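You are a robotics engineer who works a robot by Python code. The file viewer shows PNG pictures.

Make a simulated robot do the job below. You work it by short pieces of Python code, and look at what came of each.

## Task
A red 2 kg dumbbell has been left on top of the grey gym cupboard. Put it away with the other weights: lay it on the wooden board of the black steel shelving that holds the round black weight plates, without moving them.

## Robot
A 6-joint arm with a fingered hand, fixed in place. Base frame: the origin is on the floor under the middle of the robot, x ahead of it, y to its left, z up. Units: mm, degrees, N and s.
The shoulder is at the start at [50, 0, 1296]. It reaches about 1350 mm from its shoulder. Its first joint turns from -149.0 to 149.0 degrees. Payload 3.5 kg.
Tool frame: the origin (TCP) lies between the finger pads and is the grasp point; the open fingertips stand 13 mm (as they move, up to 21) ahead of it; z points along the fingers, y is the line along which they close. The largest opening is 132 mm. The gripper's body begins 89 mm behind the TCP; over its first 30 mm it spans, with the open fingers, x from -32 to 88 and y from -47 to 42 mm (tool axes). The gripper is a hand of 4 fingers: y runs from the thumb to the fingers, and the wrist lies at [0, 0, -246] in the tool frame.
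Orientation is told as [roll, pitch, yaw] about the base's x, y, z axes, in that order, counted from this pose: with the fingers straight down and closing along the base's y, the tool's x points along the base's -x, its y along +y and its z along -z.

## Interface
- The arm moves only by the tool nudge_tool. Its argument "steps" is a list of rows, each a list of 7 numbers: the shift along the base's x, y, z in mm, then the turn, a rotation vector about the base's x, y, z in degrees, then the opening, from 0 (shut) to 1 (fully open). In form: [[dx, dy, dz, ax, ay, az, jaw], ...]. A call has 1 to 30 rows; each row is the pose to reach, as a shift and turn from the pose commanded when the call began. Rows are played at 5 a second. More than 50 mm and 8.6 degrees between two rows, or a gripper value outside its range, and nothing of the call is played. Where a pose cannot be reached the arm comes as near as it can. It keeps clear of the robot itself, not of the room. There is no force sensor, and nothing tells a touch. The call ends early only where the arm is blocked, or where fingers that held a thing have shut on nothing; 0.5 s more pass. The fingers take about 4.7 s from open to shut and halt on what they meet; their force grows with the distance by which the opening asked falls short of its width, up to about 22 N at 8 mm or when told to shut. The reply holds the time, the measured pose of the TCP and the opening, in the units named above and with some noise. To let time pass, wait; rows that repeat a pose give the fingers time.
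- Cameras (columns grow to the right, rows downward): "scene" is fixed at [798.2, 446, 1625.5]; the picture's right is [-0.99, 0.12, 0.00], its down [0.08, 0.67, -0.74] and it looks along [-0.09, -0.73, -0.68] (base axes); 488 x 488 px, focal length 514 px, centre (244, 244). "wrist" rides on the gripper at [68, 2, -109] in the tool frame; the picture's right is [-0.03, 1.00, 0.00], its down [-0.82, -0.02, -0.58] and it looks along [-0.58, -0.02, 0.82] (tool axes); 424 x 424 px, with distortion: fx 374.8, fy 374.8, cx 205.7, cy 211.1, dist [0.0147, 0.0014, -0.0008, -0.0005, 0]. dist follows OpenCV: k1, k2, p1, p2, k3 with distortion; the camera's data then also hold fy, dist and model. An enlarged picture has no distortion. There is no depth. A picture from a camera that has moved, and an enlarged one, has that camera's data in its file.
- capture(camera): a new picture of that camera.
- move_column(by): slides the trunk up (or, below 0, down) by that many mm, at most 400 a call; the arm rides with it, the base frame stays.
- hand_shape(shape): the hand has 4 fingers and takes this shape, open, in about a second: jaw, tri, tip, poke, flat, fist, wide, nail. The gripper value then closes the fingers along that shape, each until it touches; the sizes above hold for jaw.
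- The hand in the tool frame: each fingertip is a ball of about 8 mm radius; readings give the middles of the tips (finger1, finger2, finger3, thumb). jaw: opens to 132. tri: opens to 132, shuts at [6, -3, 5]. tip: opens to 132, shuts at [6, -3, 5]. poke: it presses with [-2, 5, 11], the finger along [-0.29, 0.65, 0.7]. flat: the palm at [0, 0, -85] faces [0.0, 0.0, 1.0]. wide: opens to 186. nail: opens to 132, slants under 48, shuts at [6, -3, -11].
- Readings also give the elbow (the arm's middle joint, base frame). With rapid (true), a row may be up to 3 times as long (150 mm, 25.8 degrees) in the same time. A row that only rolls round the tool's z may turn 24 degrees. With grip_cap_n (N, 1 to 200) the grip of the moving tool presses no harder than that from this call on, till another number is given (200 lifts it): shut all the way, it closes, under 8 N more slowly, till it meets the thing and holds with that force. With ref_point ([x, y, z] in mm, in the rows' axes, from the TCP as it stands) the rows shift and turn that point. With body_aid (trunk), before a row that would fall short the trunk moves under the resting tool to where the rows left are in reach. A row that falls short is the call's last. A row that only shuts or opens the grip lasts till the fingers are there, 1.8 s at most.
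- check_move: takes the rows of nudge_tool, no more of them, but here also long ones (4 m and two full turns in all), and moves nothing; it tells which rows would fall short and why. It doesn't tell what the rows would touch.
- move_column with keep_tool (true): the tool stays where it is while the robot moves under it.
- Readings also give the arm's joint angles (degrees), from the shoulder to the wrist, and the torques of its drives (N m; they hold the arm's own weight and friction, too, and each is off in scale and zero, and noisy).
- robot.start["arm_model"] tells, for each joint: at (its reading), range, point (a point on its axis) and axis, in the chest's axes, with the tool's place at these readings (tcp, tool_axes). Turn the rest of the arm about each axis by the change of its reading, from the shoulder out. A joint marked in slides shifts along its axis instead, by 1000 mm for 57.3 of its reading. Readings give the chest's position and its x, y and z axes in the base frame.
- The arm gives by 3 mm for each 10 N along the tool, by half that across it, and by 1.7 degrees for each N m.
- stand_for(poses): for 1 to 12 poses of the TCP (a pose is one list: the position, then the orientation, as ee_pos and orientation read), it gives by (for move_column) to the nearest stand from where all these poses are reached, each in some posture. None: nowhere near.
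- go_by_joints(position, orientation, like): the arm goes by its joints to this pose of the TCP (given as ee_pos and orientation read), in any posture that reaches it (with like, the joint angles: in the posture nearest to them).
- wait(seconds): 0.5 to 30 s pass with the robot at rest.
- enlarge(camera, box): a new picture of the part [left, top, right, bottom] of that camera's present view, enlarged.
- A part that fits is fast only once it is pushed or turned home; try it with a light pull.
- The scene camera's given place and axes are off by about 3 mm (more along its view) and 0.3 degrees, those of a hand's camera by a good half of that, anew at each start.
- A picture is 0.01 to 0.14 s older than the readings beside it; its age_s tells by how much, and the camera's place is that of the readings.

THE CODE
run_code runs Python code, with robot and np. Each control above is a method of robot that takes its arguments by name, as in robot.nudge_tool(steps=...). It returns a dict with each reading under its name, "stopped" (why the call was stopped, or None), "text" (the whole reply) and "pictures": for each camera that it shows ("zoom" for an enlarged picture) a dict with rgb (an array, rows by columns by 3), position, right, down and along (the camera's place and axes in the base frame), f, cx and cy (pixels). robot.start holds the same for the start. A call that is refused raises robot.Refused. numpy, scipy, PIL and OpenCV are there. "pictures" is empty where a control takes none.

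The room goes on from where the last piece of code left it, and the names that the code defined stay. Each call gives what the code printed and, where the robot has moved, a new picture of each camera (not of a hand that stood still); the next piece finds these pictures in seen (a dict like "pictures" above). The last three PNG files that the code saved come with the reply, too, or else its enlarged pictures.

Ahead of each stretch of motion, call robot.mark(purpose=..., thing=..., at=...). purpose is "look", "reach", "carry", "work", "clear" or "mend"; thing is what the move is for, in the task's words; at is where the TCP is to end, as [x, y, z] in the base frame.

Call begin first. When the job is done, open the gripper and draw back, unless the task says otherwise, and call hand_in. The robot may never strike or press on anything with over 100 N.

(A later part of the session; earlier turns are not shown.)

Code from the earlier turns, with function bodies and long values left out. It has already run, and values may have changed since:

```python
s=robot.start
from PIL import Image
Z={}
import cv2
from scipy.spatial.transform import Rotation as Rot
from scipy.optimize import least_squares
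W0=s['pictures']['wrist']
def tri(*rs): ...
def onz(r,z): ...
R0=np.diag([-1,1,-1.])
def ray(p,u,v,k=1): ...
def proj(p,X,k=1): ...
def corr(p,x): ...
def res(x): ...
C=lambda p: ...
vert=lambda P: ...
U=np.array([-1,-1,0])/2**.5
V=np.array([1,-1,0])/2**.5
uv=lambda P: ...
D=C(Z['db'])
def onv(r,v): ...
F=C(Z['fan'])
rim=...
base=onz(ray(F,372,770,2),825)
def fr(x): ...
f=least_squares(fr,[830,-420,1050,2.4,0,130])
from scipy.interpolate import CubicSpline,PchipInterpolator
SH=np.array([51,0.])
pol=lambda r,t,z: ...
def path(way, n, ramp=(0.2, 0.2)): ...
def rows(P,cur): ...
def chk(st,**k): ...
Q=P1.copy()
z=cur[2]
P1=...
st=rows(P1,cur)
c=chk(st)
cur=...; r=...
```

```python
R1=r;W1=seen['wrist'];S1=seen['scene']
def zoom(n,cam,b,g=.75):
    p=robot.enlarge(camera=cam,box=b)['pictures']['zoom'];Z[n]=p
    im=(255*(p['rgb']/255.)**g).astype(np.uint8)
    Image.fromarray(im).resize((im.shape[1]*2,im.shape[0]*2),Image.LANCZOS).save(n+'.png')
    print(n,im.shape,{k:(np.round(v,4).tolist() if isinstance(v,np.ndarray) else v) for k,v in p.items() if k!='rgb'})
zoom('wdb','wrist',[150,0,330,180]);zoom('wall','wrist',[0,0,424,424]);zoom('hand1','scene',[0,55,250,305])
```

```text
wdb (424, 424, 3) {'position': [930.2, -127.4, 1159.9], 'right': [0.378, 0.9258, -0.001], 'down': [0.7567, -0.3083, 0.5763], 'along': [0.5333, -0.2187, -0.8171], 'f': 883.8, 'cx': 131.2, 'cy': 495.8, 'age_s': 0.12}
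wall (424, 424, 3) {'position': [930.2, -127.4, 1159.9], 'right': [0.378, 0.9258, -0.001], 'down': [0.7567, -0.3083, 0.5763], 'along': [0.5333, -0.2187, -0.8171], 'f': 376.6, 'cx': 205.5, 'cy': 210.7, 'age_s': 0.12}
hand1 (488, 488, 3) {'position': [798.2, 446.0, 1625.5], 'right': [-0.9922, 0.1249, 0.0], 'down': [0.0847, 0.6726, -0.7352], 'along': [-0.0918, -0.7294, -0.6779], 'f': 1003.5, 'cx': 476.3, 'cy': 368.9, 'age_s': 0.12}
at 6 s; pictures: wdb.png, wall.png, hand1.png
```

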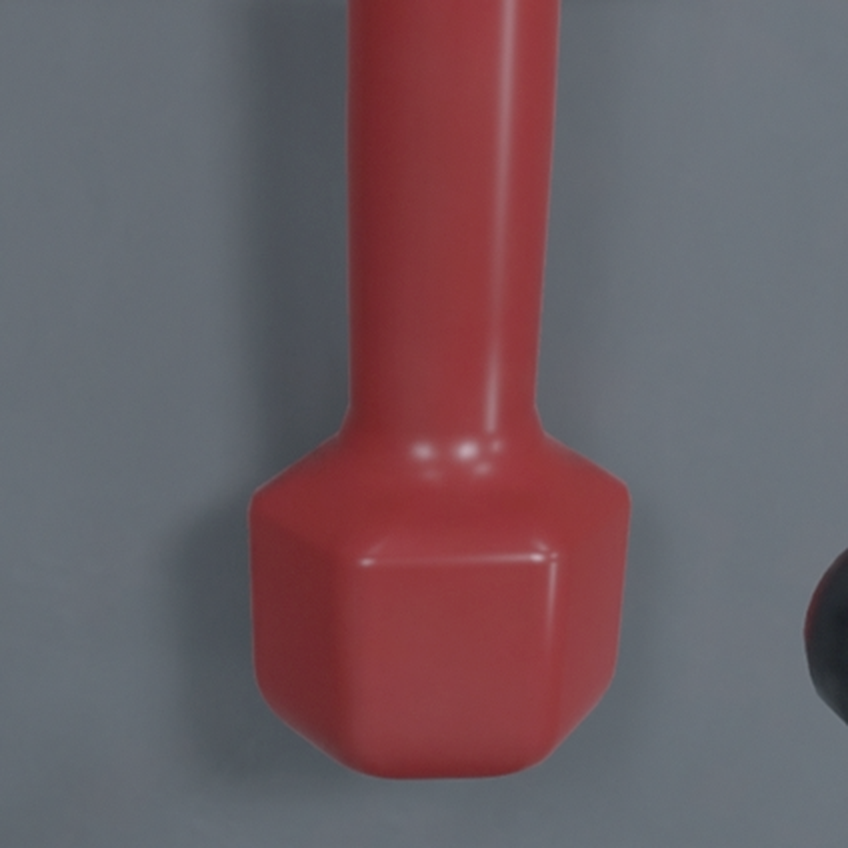

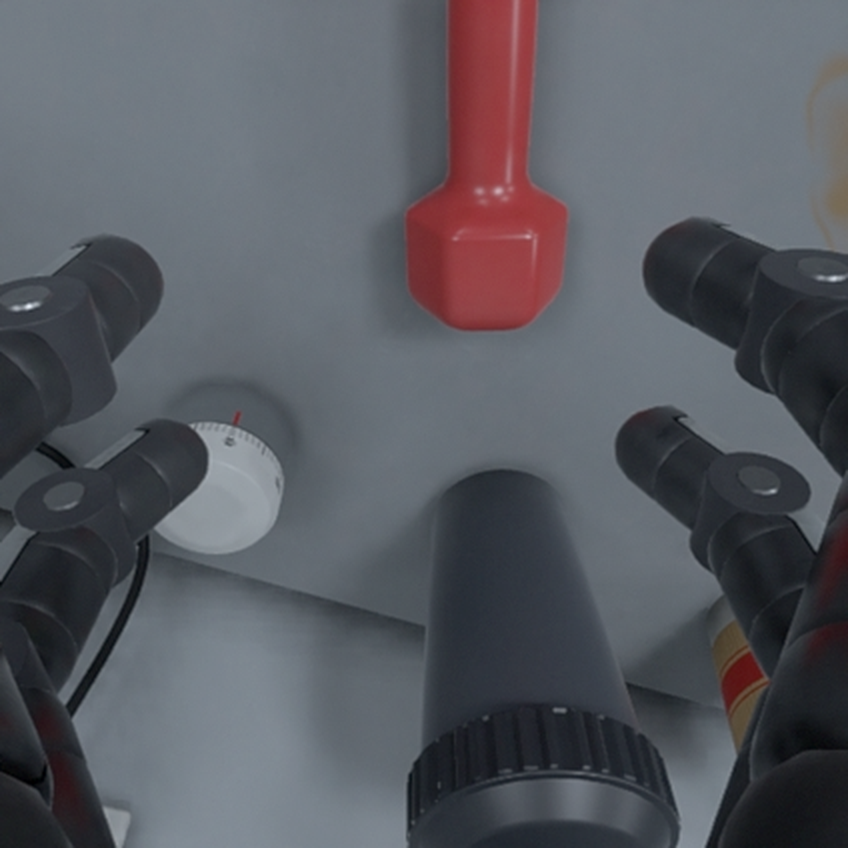

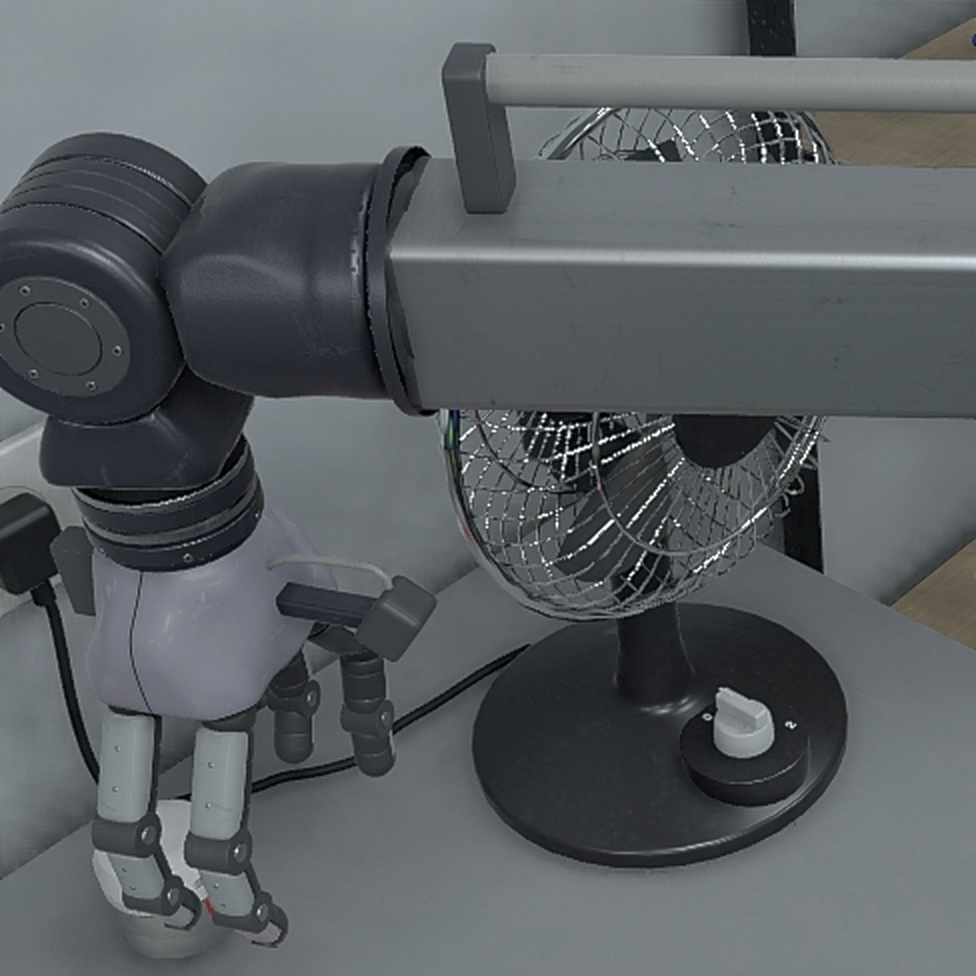

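```python
print('timer mark',tri(ray(Z['wall'],238,412,2),ray(D,168,99,2)),tri(ray(Z['wall'],238,412,2),ray(Z['db'],168,99,2)))
print('corner',tri(ray(Z['wdb'],550,558,2),ray(D,228,458,2)))
def contour(p):
    im=cv2.resize(p['rgb'],None,fx=2,fy=2,interpolation=cv2.INTER_CUBIC).astype(int)
    m=((im[...,0]-im[...,1])>28).astype(np.uint8)
    c=max(cv2.findContours(m,cv2.RETR_EXTERNAL,cv2.CHAIN_APPROX_NONE)[0],key=cv2.contourArea)[:,0]
    h=m.shape[0];c=c[(c.min(1)>3)&(c.max(1)<h-4)]
    return c[::6].astype(float)
from scipy.spatial import ConvexHull
def parts(x):
    X,Y,Zc,yaw,Rh,rh,a0,a1,a2,a3,re,rc=x[:12]
    R=Rot.from_euler('z',yaw,degrees=True).as_matrix()
    if len(x)>12:R=R@Rot.from_euler('YX',x[12:14],degrees=True).as_matrix()
    t=np.radians(np.arange(0,360,10));circ=lambda a,r:np.c_[np.full(len(t),a),r*np.cos(t),r*np.sin(t)]
    def hexr(a,F):
        k=np.round(t/(np.pi/3)-1e-6)*np.pi/3;q=(F-rc)/np.cos(np.pi/6)
        k2=np.round(t/(np.pi/3)+1e-6)*np.pi/3
        return np.r_[np.c_[np.full(len(t),a),q*np.cos(k)+rc*np.cos(t),q*np.sin(k)+rc*np.sin(t)],np.c_[np.full(len(t),a),q*np.cos(k2)+rc*np.cos(t),q*np.sin(k2)+rc*np.sin(t)]]
    out=[np.r_[circ(-a2,rh),circ(0,rh+1),circ(a2,rh)]]
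    for g in(1,-1):out.append(np.r_[circ(g*a0,rh),hexr(g*a1,Rh),hexr(g*a2,Rh),circ(g*a3,re)])
    return [o@R.T+[X,Y,Zc] for o in out]
def sd(p,ps,c):
    d=[]
    for o in ps:
        e=ConvexHull(proj(p,o,2)).equations;d.append((c@e[:,:2].T+e[:,2]).max(1))
    return np.min(d,0)
cs,cw=contour(Z['db']),contour(Z['wdb'])
def rr(x):
    ps=parts(x[:12]);return np.r_[sd(corr(D,x[12:]),ps,cs)/3,sd(Z['wdb'],ps,cw)/4,x[12:15]/.15,x[15:]/3]
f=least_squares(rr,[994,-154,831,-21,33,16,42,50,90,100,27,4,0,0,0,0,0,0]);print(np.round(f.x,2).tolist(),np.std(f.fun));DB=f.x[:12].copy()
print('table',DB[2]-DB[4])
print('bottle base',onz(ray(Z['wall'],498,468,2),800))
# boom: intersect with its vertical plane
w=np.array(R1['ee_pos']);bd=np.r_[w[:2]-SH,0];bd/=np.linalg.norm(bd);bn=np.array([-bd[1],bd[0],0])
def onb(r,off=0):
    o,d=r;P=o+d*((w-o)@bn+off)/(d@bn);return np.array([(P-w)@bd,P[2]-1295.6])
H=C(Z['hand1'])
print('rod',onb(ray(H,500,79,2)),onb(ray(H,970,85,2)),'post top',onb(ray(H,468,52,2)),'post foot',onb(ray(H,490,200,2)))
print('collar top',onb(ray(C(S1),325,104)),'rod',onb(ray(C(S1),485,79)))
zoom('boom','scene',[280,20,488,228])
```

```text
timer mark (array([1081. , -275.2,  873.4]), [1.4, 1.4]) (array([1081. , -274.1,  878.1]), [1.0, 1.0])
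corner (array([1039.7, -125.2,  899.9]), [1.4, 1.4])
[983.09, -119.99, 879.99, -20.54, 25.29, 13.81, 76.52, 52.02, 85.84, 92.65, 23.08, -4.86, 0.0, 0.05, 0.23, -1.0, -1.89, 2.15] 0.5366767294597353
table 854.6925313481293
bottle base [1217.9 -187.5  800. ]
rod [-137.4   69.2] [-275.8   69.5] post top [-129.3   77.3] post foot [-128.3   30.1]
collar top [-367.    36.8] rod [-543.3   70.7]
boom (488, 488, 3) {'position': [798.2, 446.0, 1625.5], 'right': [-0.9922, 0.1249, 0.0], 'down': [0.0847, 0.6726, -0.7352], 'along': [-0.0918, -0.7294, -0.6779], 'f': 1206.1, 'cx': -84.5, 'cy': 525.5, 'age_s': 0.12}
at 6 s; pictures: boom.png
```

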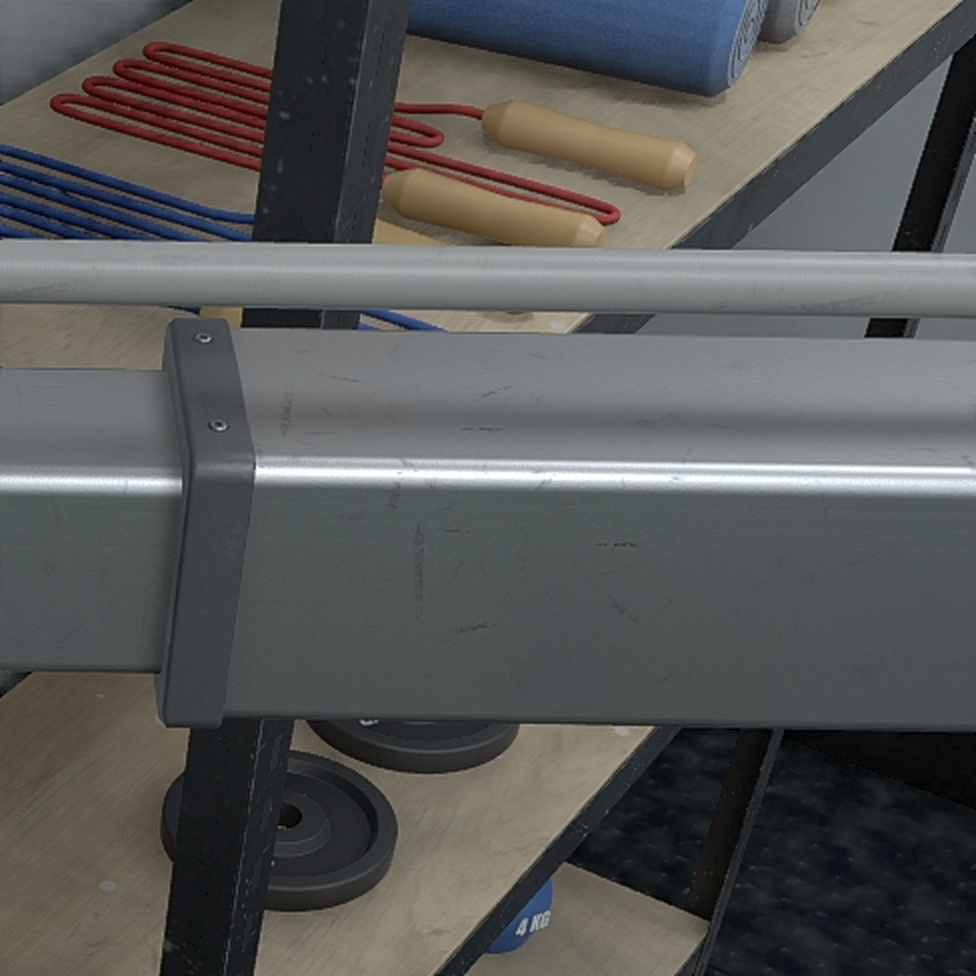

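```python
lo=[900,-200,800,-40,20,10,30,40,70,85,15,0.5]+[-9]*6;hi=[1100,-50,950,0,40,20,48,60,95,110,30,10]+[9]*6
f=least_squares(rr,[983,-120,879,-20.6,29,15,42,50,86,93,24,3,0,0,0,0,0,0],bounds=(lo,hi));print(np.round(f.x,2).tolist(),np.std(f.fun));DB=f.x[:12].copy()
print('table',DB[2]-DB[4])
def overlay(p,ps,c=None):
    im=cv2.resize(p['rgb'],None,fx=2,fy=2,interpolation=cv2.INTER_CUBIC).copy()
    for o in ps:
        q=proj(p,o,2);h=q[ConvexHull(q).vertices];cv2.polylines(im,[np.int32(h.round())],True,(0,255,0),1)
    if c is not None:
        for q in c:cv2.circle(im,tuple(int(a) for a in q),1,(255,255,0),-1)
    return im
Image.fromarray(overlay(corr(D,f.x[12:]),parts(DB),cs)).save('o1.png');Image.fromarray(overlay(Z['wdb'],parts(DB),cw)).save('o2.png')
zoom('stain','scene',[0,390,90,480])
```

```text
[983.07, -119.97, 879.83, -20.53, 27.78, 13.8, 42.11, 53.17, 85.42, 92.28, 23.79, 7.74, -0.06, 0.11, 0.23, -0.05, -1.16, 1.47] 0.41818847873885817
table 852.0557649224081
stain (488, 488, 3) {'position': [798.2, 446.0, 1625.5], 'right': [-0.9922, 0.1249, 0.0], 'down': [0.0847, 0.6726, -0.7352], 'along': [-0.0918, -0.7294, -0.6779], 'f': 2787.5, 'cx': 1323.0, 'cy': -791.6, 'age_s': 0.12}
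at 6 s; pictures: o1.png, o2.png, stain.png
```

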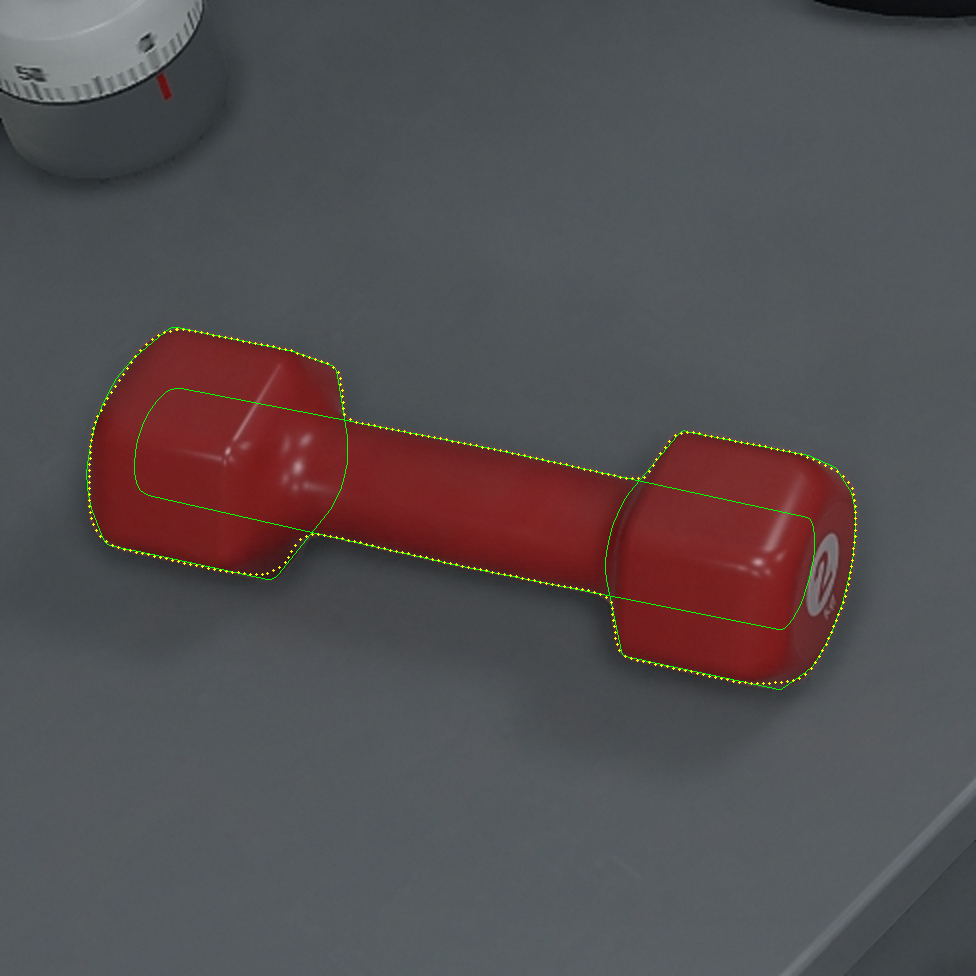

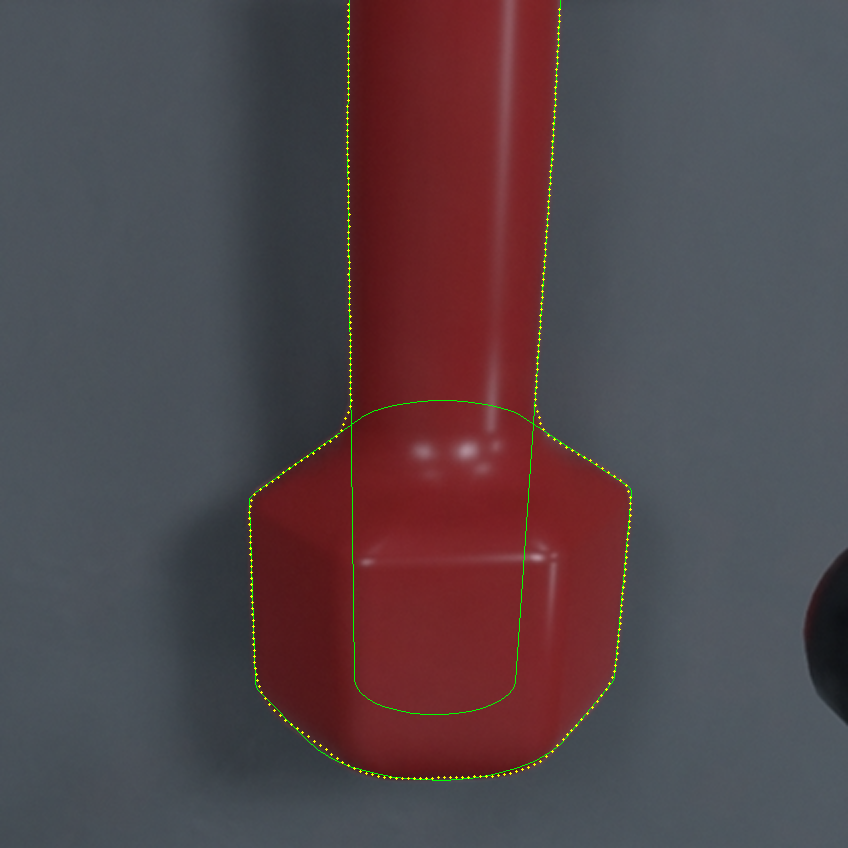

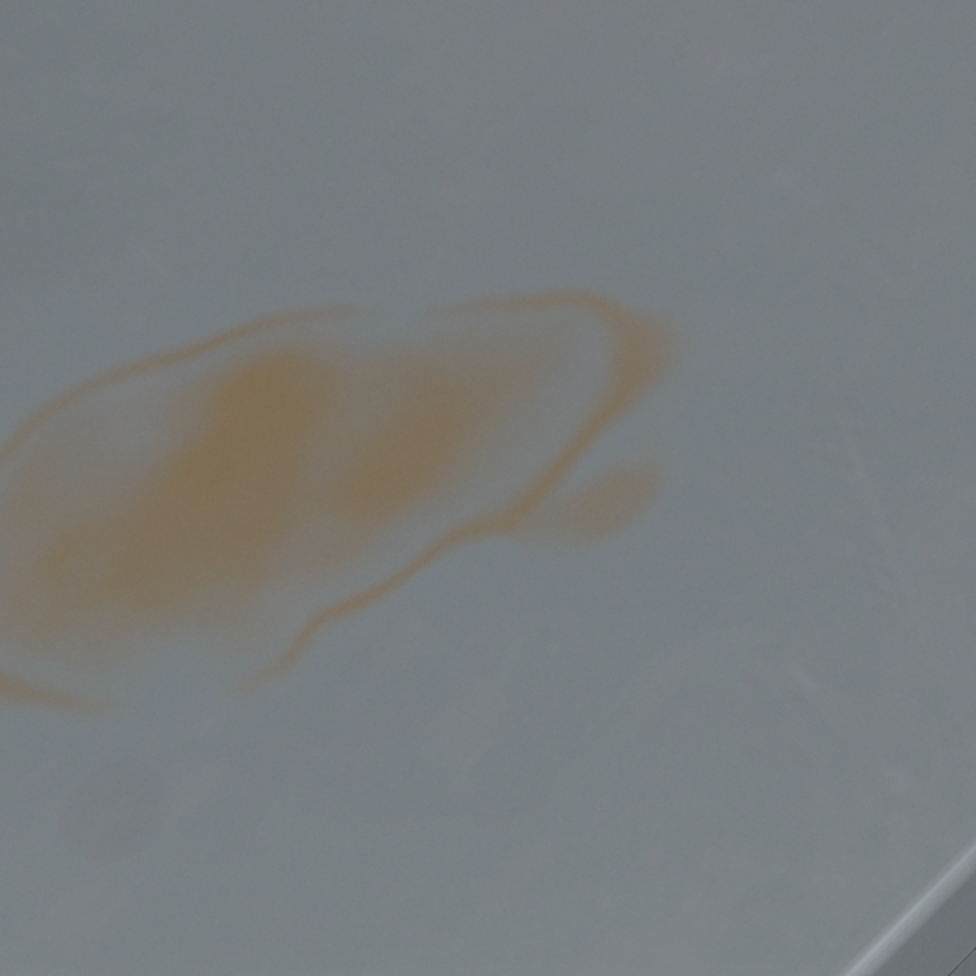

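```python
robot.mark(purpose='reach',thing='red dumbbell',at=[983,-120,870])
d=np.array([-9.9,32.9,0,0,0,.3])
r=robot.nudge_tool(steps=[[*(d*k).tolist(),.6] for k in(.3,.75,1)]);print(r['ee_pos'],r['orientation'],r['stopped'])
if not r['stopped']:
    r=robot.move_column(by=-179);print(r['text'])
```

```text
[985.0, -120.5, 1050.6] [-0.1, 0.1, -20.8] None
t: 10.0
ee_pos: [983.6, -121.3, 870.6]
orientation: [-0.1, 0.2, -20.8]
width: 79.4
shape: jaw
fingertips: [[18.3, 47.6, 5.9], [-17.9, 46.9, 6.0], [-17.7, -47.4, 4.9], [18.2, -47.5, 5.9]]
joint angles: [7.3, 0.0, 13.2, 13.2, -0.1, -90.1, -76.6]
joint torques: [0.09, -0.02, -0.18, -0.16, -0.01, 0.0, -0.01]
elbow: [883.5, -107.6, 1116.3]
trunk travel left (down, up): [-782.0, 188.0]
chest position: [-0.2, 0.1, 1117.4]
chest axes: [[1.0, 0.0, 0.0001], [0.0, 1.0, 0.0], [-0.0001, 0.0, 1.0]]
at 10 s; pictures: scene, wrist
```

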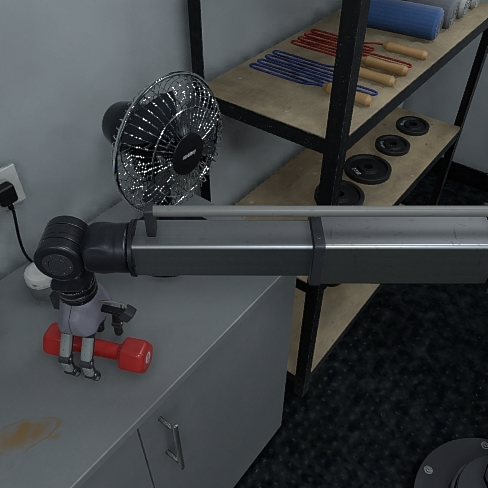

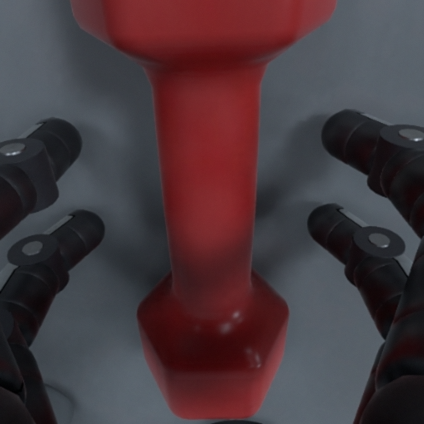

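```python
R2=r;W2=seen['wrist']
def contour(p,thr=.22):
    im=cv2.GaussianBlur(cv2.resize(p['rgb'],None,fx=2,fy=2,interpolation=cv2.INTER_CUBIC),(5,5),1).astype(float)
    m=(((im[...,0]-im[...,1])/(im[...,0]+im[...,1]+10))>thr).astype(np.uint8)
    m=cv2.morphologyEx(m,cv2.MORPH_OPEN,np.ones((7,7),np.uint8))
    c=max(cv2.findContours(m,cv2.RETR_EXTERNAL,cv2.CHAIN_APPROX_NONE)[0],key=cv2.contourArea)[:,0]
    h=m.shape[0];c=c[(c.min(1)>3)&(c.max(1)<h-4)]
    return c[::6].astype(float)
def mk(x):return np.r_[x[:4],DB[4:12],x[4:6] if len(x)>4 else [0,0]]
c2=contour(W2)
f=least_squares(lambda x:sd(W2,parts(mk(x)),c2)/3,DB[:4],loss='soft_l1');print(f.x,np.std(f.fun),f.x[:3]-R2['ee_pos'])
Image.fromarray(overlay(W2,parts(mk(f.x)),c2)).save('o2.png')
```

```text
[ 983.1 -119.7  878.3  -20.6] 0.9799425727921947 [-0.5  1.6  7.7]
at 10 s; pictures: o2.png
```

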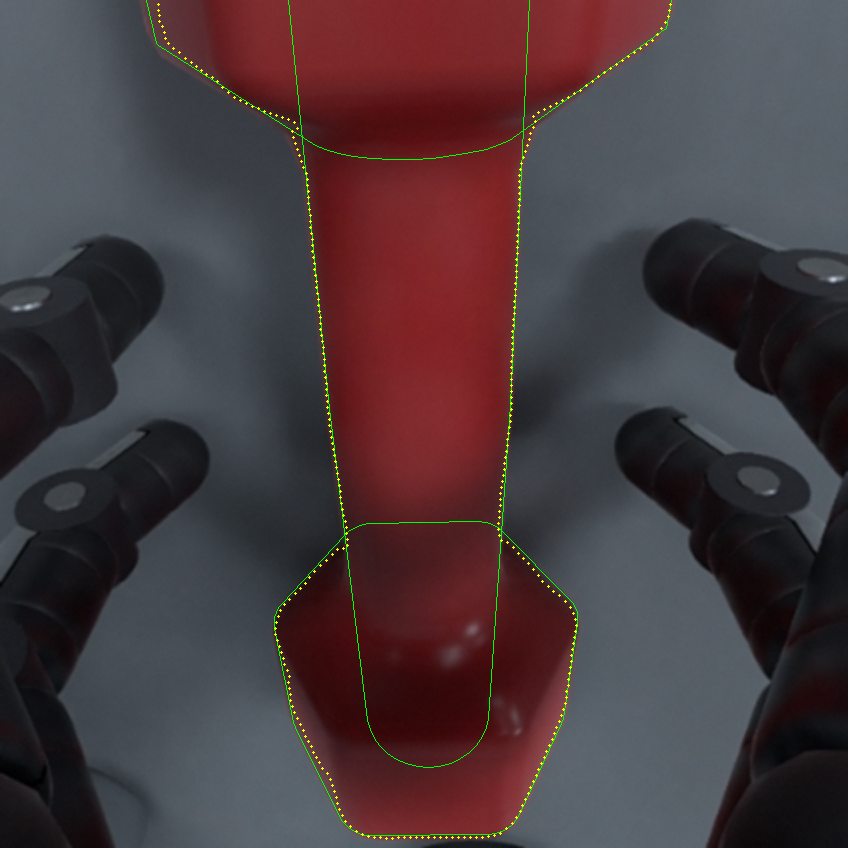

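```python
robot.mark(purpose='reach',thing='red dumbbell',at=[983,-120,870])
r=robot.nudge_tool(steps=[[0,0,0,0,0,0,0]]*2);print(r['text'])
```

```text
t: 12.9
ee_pos: [984.1, -121.3, 870.5]
orientation: [-0.2, 0.3, -20.8]
width: 14.4
shape: jaw
fingertips: [[18.7, 14.3, 5.2], [-18.0, 14.5, 4.8], [-18.4, -12.9, 4.4], [18.0, -12.5, 3.9]]
joint angles: [7.3, 0.0, 13.2, 13.2, -0.1, -90.2, -76.6]
joint torques: [0.2, -0.03, 0.2, -0.27, 0.05, -0.02, 0.02]
elbow: [883.5, -107.6, 1116.3]
joints allow a turn about the tool's z of: [250.0, -90.0]
trunk travel left (down, up): [-782.0, 188.0]
chest position: [2.4, -1.0, 1117.3]
chest axes: [[1.0, 0.0, -0.0016], [0.0, 1.0, 0.0002], [0.0016, -0.0002, 1.0]]
at 13 s; pictures: scene, wrist
```

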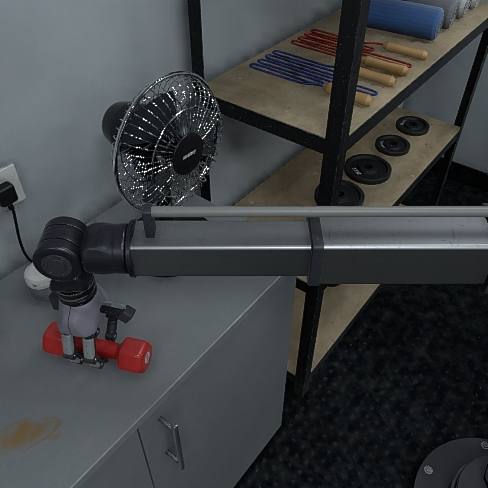

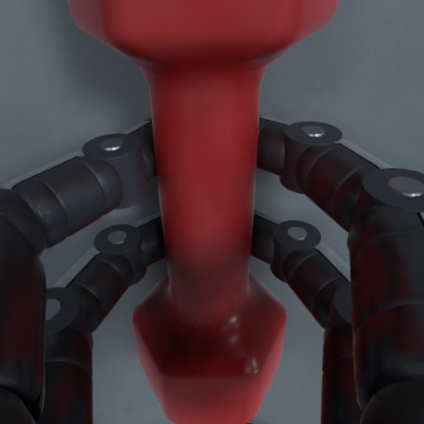

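```python
goal=185*U+820*V
robot.mark(purpose='carry',thing='red dumbbell',at=[float(goal[0]),float(goal[1]),590])
r=robot.move_column(by=50);print(r['text'])
def inhand(r,name='o2.png'):
    W=robot.capture(camera='wrist');p=W['pictures']['wrist'];c=contour(p)
    x0=np.r_[np.array(W['ee_pos'])+[0,0,13],W['orientation'][2],0,0]
    f=least_squares(lambda x:sd(p,parts(mk(x)),c)/3,x0,loss='soft_l1');print('fit',f.x,np.std(f.fun),'rel',f.x[:3]-W['ee_pos'])
    Image.fromarray(overlay(p,parts(mk(f.x)),c)).save(name);return f.x
inhand(r)
```

```text
t: 14.3
ee_pos: [985.6, -119.3, 922.9]
orientation: [-0.2, 0.2, -20.8]
width: 7.2
shape: jaw
fingertips: [[18.2, 19.2, 7.9], [-17.7, 14.6, 6.1], [-18.1, -11.7, 6.9], [18.4, -16.3, 6.8]]
joint angles: [7.3, 0.0, 13.2, 13.2, -0.2, -90.0, -76.5]
joint torques: [0.26, 0.03, -0.51, -0.43, 0.1, -0.07, -0.02]
elbow: [884.1, -104.4, 1171.6]
trunk travel left (down, up): [-832.0, 138.0]
chest position: [2.8, -0.1, 1172.8]
chest axes: [[1.0, 0.0, -0.0021], [0.0, 1.0, 0.0003], [0.0021, -0.0003, 1.0]]
Traceback (most recent call last):
  File "code15", line 10, in <module>
    inhand(r)
    ~~~~~~^^^
  File "code15", line 7, in inhand
    x0=np.r_[np.array(W['ee_pos'])+[0,0,13],W['orientation'][2],0,0]
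                      ~^^^^^^^^^^
KeyError: 'ee_pos'
at 14 s; pictures: scene, wrist
```

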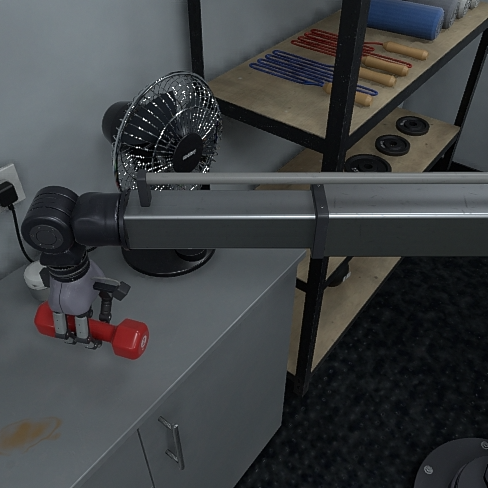

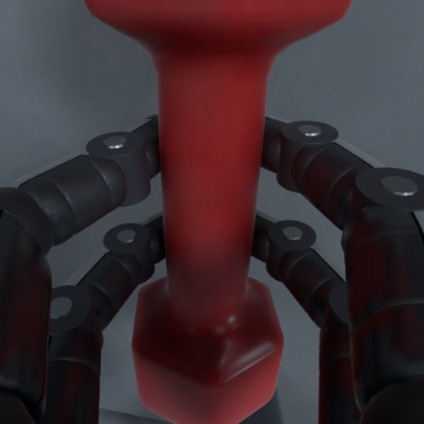

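```python
R3=r
def inhand(r,p,name='o2.png',x0s=((0,20),(0,-20),(0,0))):
    c=contour(p);best=None
    for a in x0s:
        x0=np.r_[np.array(r['ee_pos'])+[0,0,10],r['orientation'][2],a]
        f=least_squares(lambda x:sd(p,parts(mk(x)),c)/3,x0,loss='soft_l1')
        if best is None or f.cost<best.cost:best=f
    f=best;print('fit',f.x,np.std(f.fun),'rel',f.x[:3]-r['ee_pos'],'lowest',[round(o[:,2].min(),1) for o in parts(mk(f.x))])
    Image.fromarray(overlay(p,parts(mk(f.x)),c)).save(name);return f.x
x3=inhand(r,seen['wrist'])
zoom('held','scene',[20,250,160,390])
Image.fromarray(overlay(C(Z['held']),parts(mk(x3)))).save('o1.png')
print(robot.capture(camera='wrist')['text'])
```

```text
fit [ 984.  -119.   934.1  -23.3   -3.5   25.6] 2.7090250105017617 rel [-1.6  0.3 11.2] lowest [np.float64(915.1), np.float64(906.7), np.float64(898.1)]
held (488, 488, 3) {'position': [798.2, 446.0, 1625.5], 'right': [-0.9922, 0.1249, 0.0], 'down': [0.0847, 0.6726, -0.7352], 'along': [-0.0918, -0.7294, -0.6779], 'f': 1792.0, 'cx': 780.8, 'cy': -20.9, 'age_s': 0.106}
taken
at 14 s; pictures: o2.png, held.png, o1.png
```

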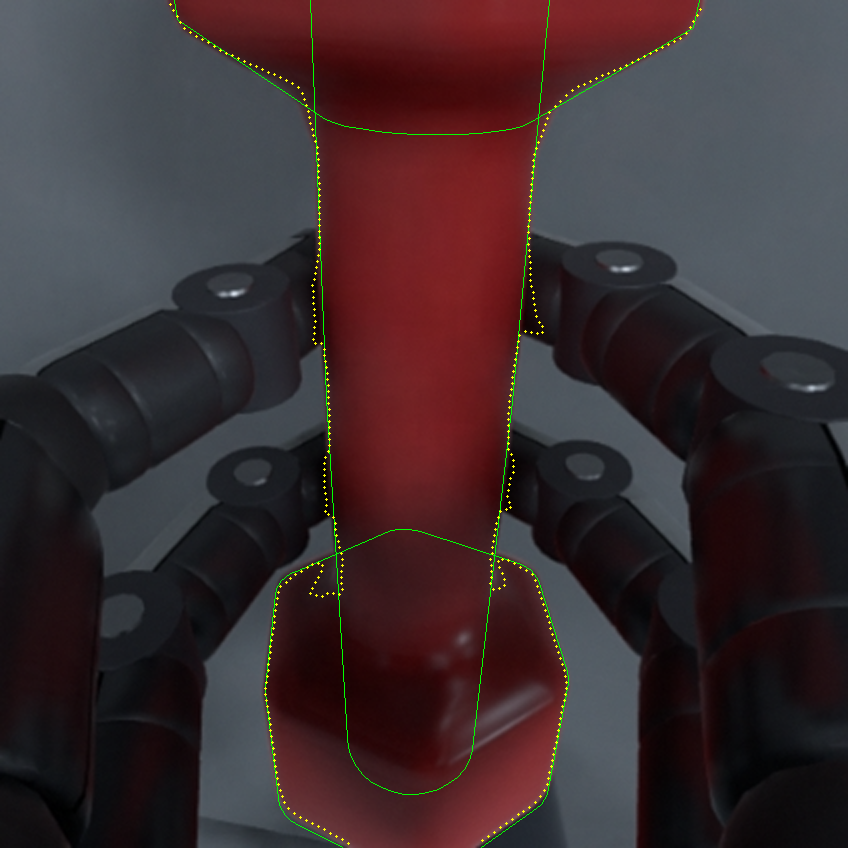

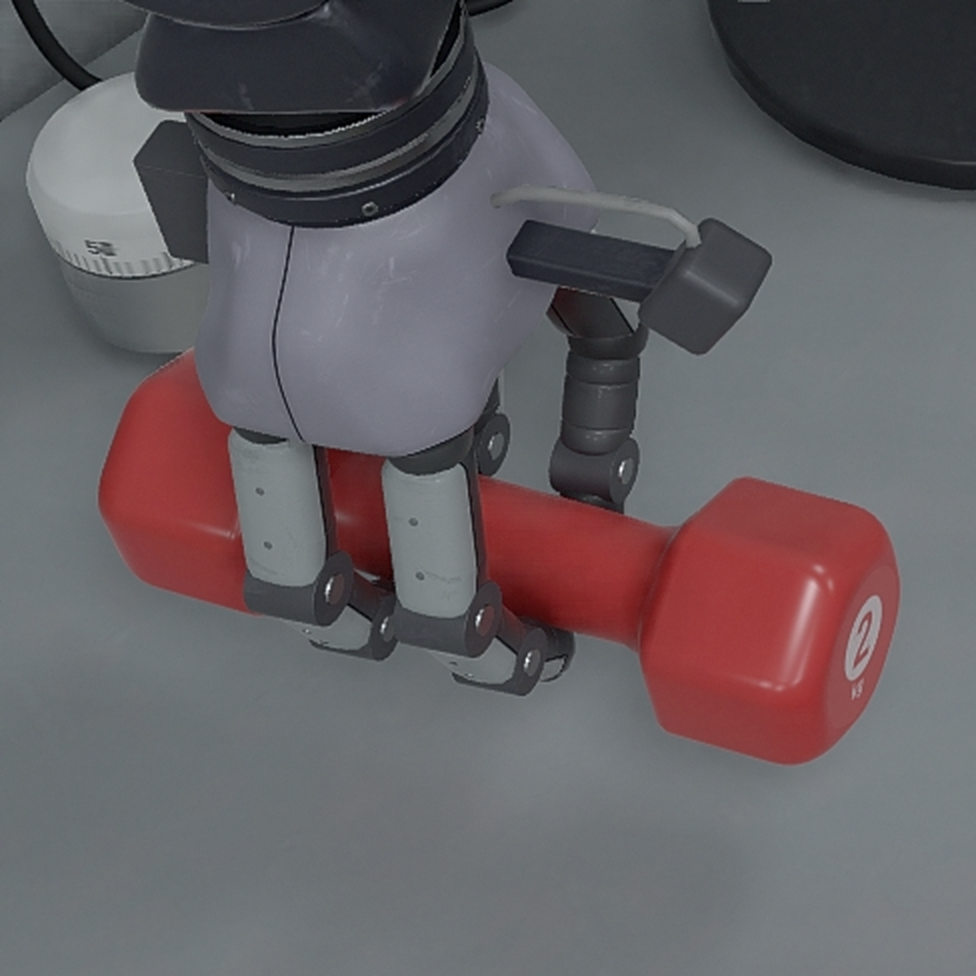

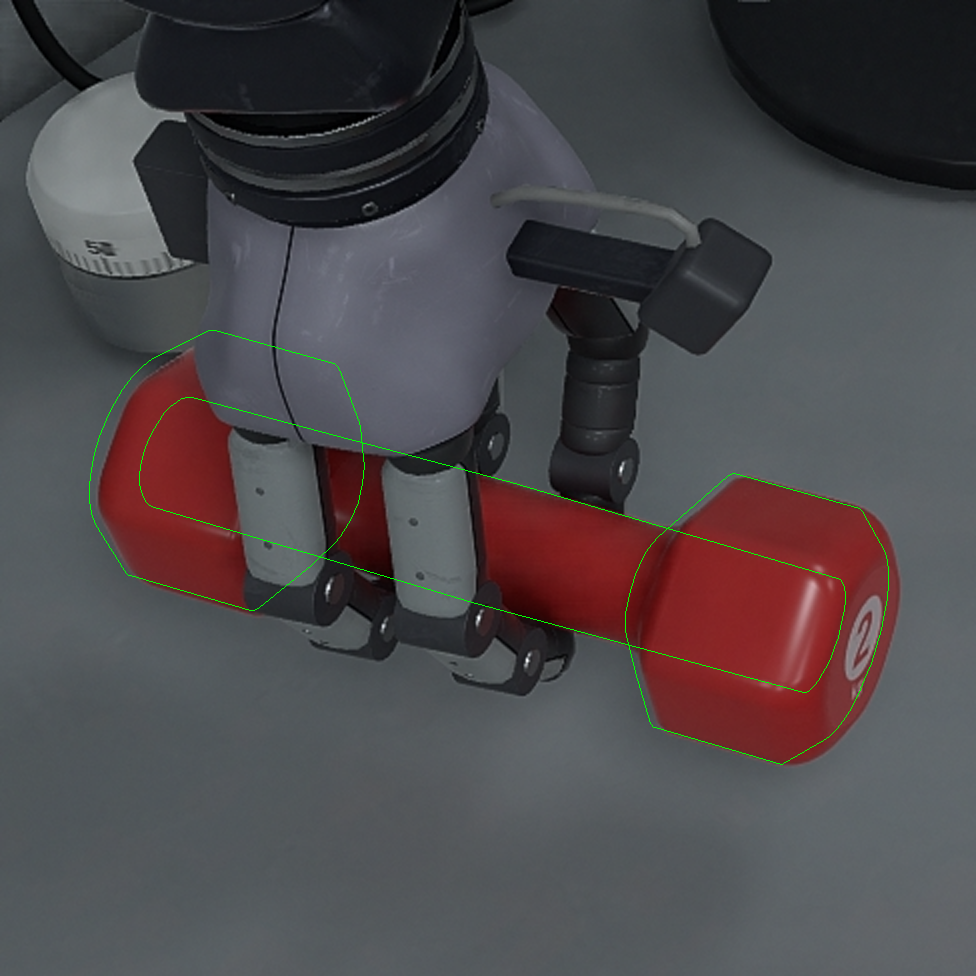

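```python
r=robot.wait(seconds=1.0);print(r['text'])
x4=inhand(r,robot.capture(camera='wrist')['pictures']['wrist'])
```

```text
t: 15.3
ee_pos: [985.3, -119.4, 923.3]
orientation: [-0.1, -0.3, -20.8]
width: 7.7
shape: jaw
fingertips: [[17.9, 16.1, 7.8], [-18.2, 5.9, 3.2], [-17.9, -4.3, 1.9], [19.1, -13.7, 6.3]]
joint angles: [7.3, 0.0, 13.2, 13.2, -0.2, -89.8, -76.5]
joint torques: [0.31, -0.06, -0.42, -0.1, 0.06, -0.16, 0.0]
elbow: [881.0, -105.4, 1175.7]
trunk travel left (down, up): [-832.0, 138.0]
chest position: [2.4, -0.0, 1173.0]
chest axes: [[1.0, 0.0, -0.0017], [0.0, 1.0, 0.0002], [0.0017, -0.0002, 1.0]]
fit [ 977.8 -116.5  933.8  -20.9  -19.5   40.4] 7.327932081930149 rel [-7.5  2.9 10.5] lowest [np.float64(892.3), np.float64(922.9), np.float64(876.5)]
at 15 s; pictures: scene, wrist, o2.png
```

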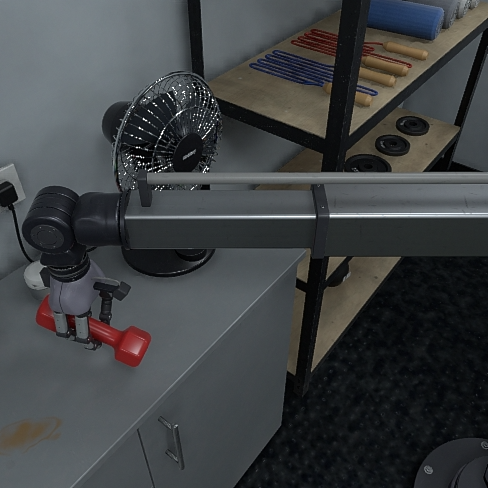

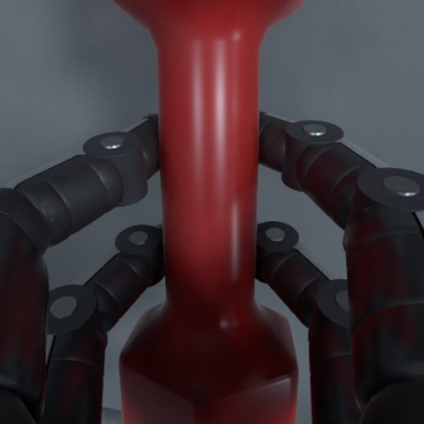

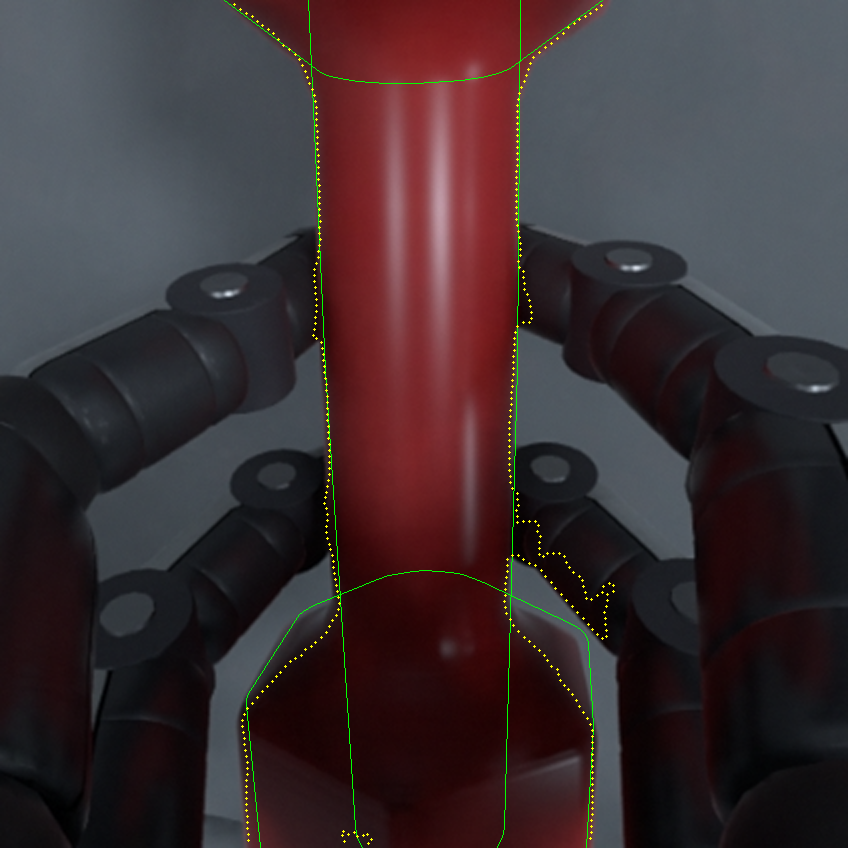

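```python
robot.mark(purpose='mend',thing='red dumbbell',at=[983,-120,875])
r=robot.move_column(by=-45.5);print(r['text'])
if not r['stopped']:
    r=robot.nudge_tool(steps=[[0,0,0,0,0,0,.45]]);print(r['text'])
```

```text
t: 16.7
ee_pos: [985.5, -121.2, 878.6]
orientation: [-0.2, -0.2, -20.8]
width: 6.7
shape: jaw
fingertips: [[18.6, 10.9, 4.2], [-18.2, 5.9, 3.2], [-17.9, -4.3, 1.9], [19.3, -8.4, 3.5]]
joint angles: [7.3, 0.0, 13.2, 13.2, -0.3, -89.8, -76.5]
joint torques: [-0.18, -0.01, -0.42, -0.52, 0.05, -0.1, 0.01]
elbow: [884.9, -104.6, 1126.7]
trunk travel left (down, up): [-786.0, 184.0]
chest position: [2.1, -0.8, 1126.7]
chest axes: [[1.0, 0.0, -0.0017], [0.0, 1.0, 0.0002], [0.0017, -0.0002, 1.0]]
t: 18.4
ee_pos: [983.0, -119.9, 875.3]
orientation: [-0.1, 0.1, -20.8]
width: 59.4
shape: jaw
fingertips: [[17.6, 38.6, 5.3], [-17.7, 38.5, 5.2], [-17.5, -37.7, 5.2], [17.3, -38.1, 5.9]]
joint angles: [7.3, 0.0, 13.2, 13.2, -0.1, -90.1, -76.5]
joint torques: [0.14, 0.0, -0.14, -0.13, -0.01, -0.02, 0.0]
elbow: [885.0, -107.7, 1120.4]
joints allow a turn about the tool's z of: [250.0, -90.0]
trunk travel left (down, up): [-786.0, 184.0]
chest position: [-0.6, -0.1, 1121.6]
chest axes: [[1.0, 0.0, 0.0], [0.0, 1.0, 0.0], [0.0, 0.0, 1.0]]
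at 18 s; pictures: scene, wrist
```

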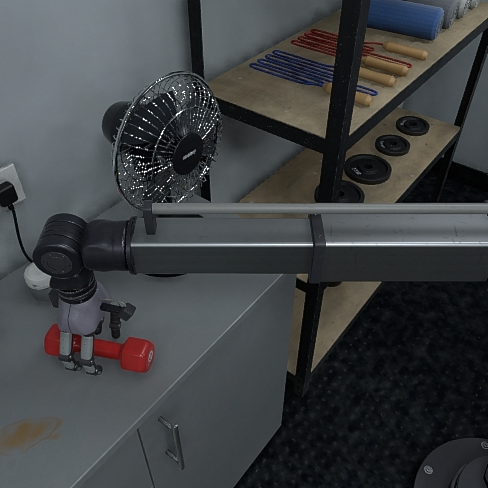

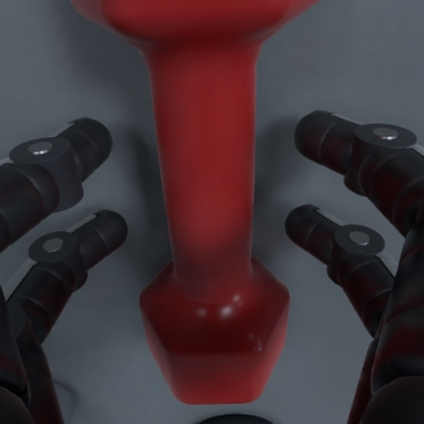

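```python
R5=r
x5=inhand(r,robot.capture(camera='wrist')['pictures']['wrist'])
zoom('held','scene',[30,270,170,410])
Image.fromarray(overlay(C(Z['held']),parts(mk(x5)))).save('o1.png')
def toolR(r):return Rot.from_euler('xyz',r['orientation'],degrees=True).as_matrix()@R0
def tipsw(r):return np.array(r['ee_pos'])+np.array(r['fingertips'])@toolR(r).T
print('in tool',(x5[:3]-r['ee_pos'])@toolR(r))
im=np.array(Image.open('o2.png'));p=seen['wrist']
for T in tipsw(r):
    q=proj(p,T,2)[0];cv2.circle(im,(int(q[0]),int(q[1])),int(8*2*p['f']/((T-p['position'])@p['along'])),(0,255,255),1)
Image.fromarray(im).save('o2.png')
im=np.array(Image.open('o1.png'));p=C(Z['held'])
for T in tipsw(r):
    q=proj(p,T,2)[0];cv2.circle(im,(int(q[0]),int(q[1])),int(8*2*p['f']/((T-p['position'])@p['along'])),(0,255,255),1)
Image.fromarray(im).save('o1.png')
```

```text
fit [ 980.5 -118.2  876.9  -19.6   -0.9    3.1] 1.6322173023364932 rel [-2.5  1.7  1.6] lowest [np.float64(861.8), np.float64(849.3), np.float64(847.3)]
held (488, 488, 3) {'position': [798.2, 446.0, 1625.5], 'right': [-0.9922, 0.1249, 0.0], 'down': [0.0847, 0.6726, -0.7352], 'along': [-0.0918, -0.7294, -0.6779], 'f': 1792.0, 'cx': 745.9, 'cy': -90.6, 'age_s': 0.127}
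in tool [ 3.   0.7 -1.6]
at 18 s; pictures: held.png, o2.png, o1.png
```

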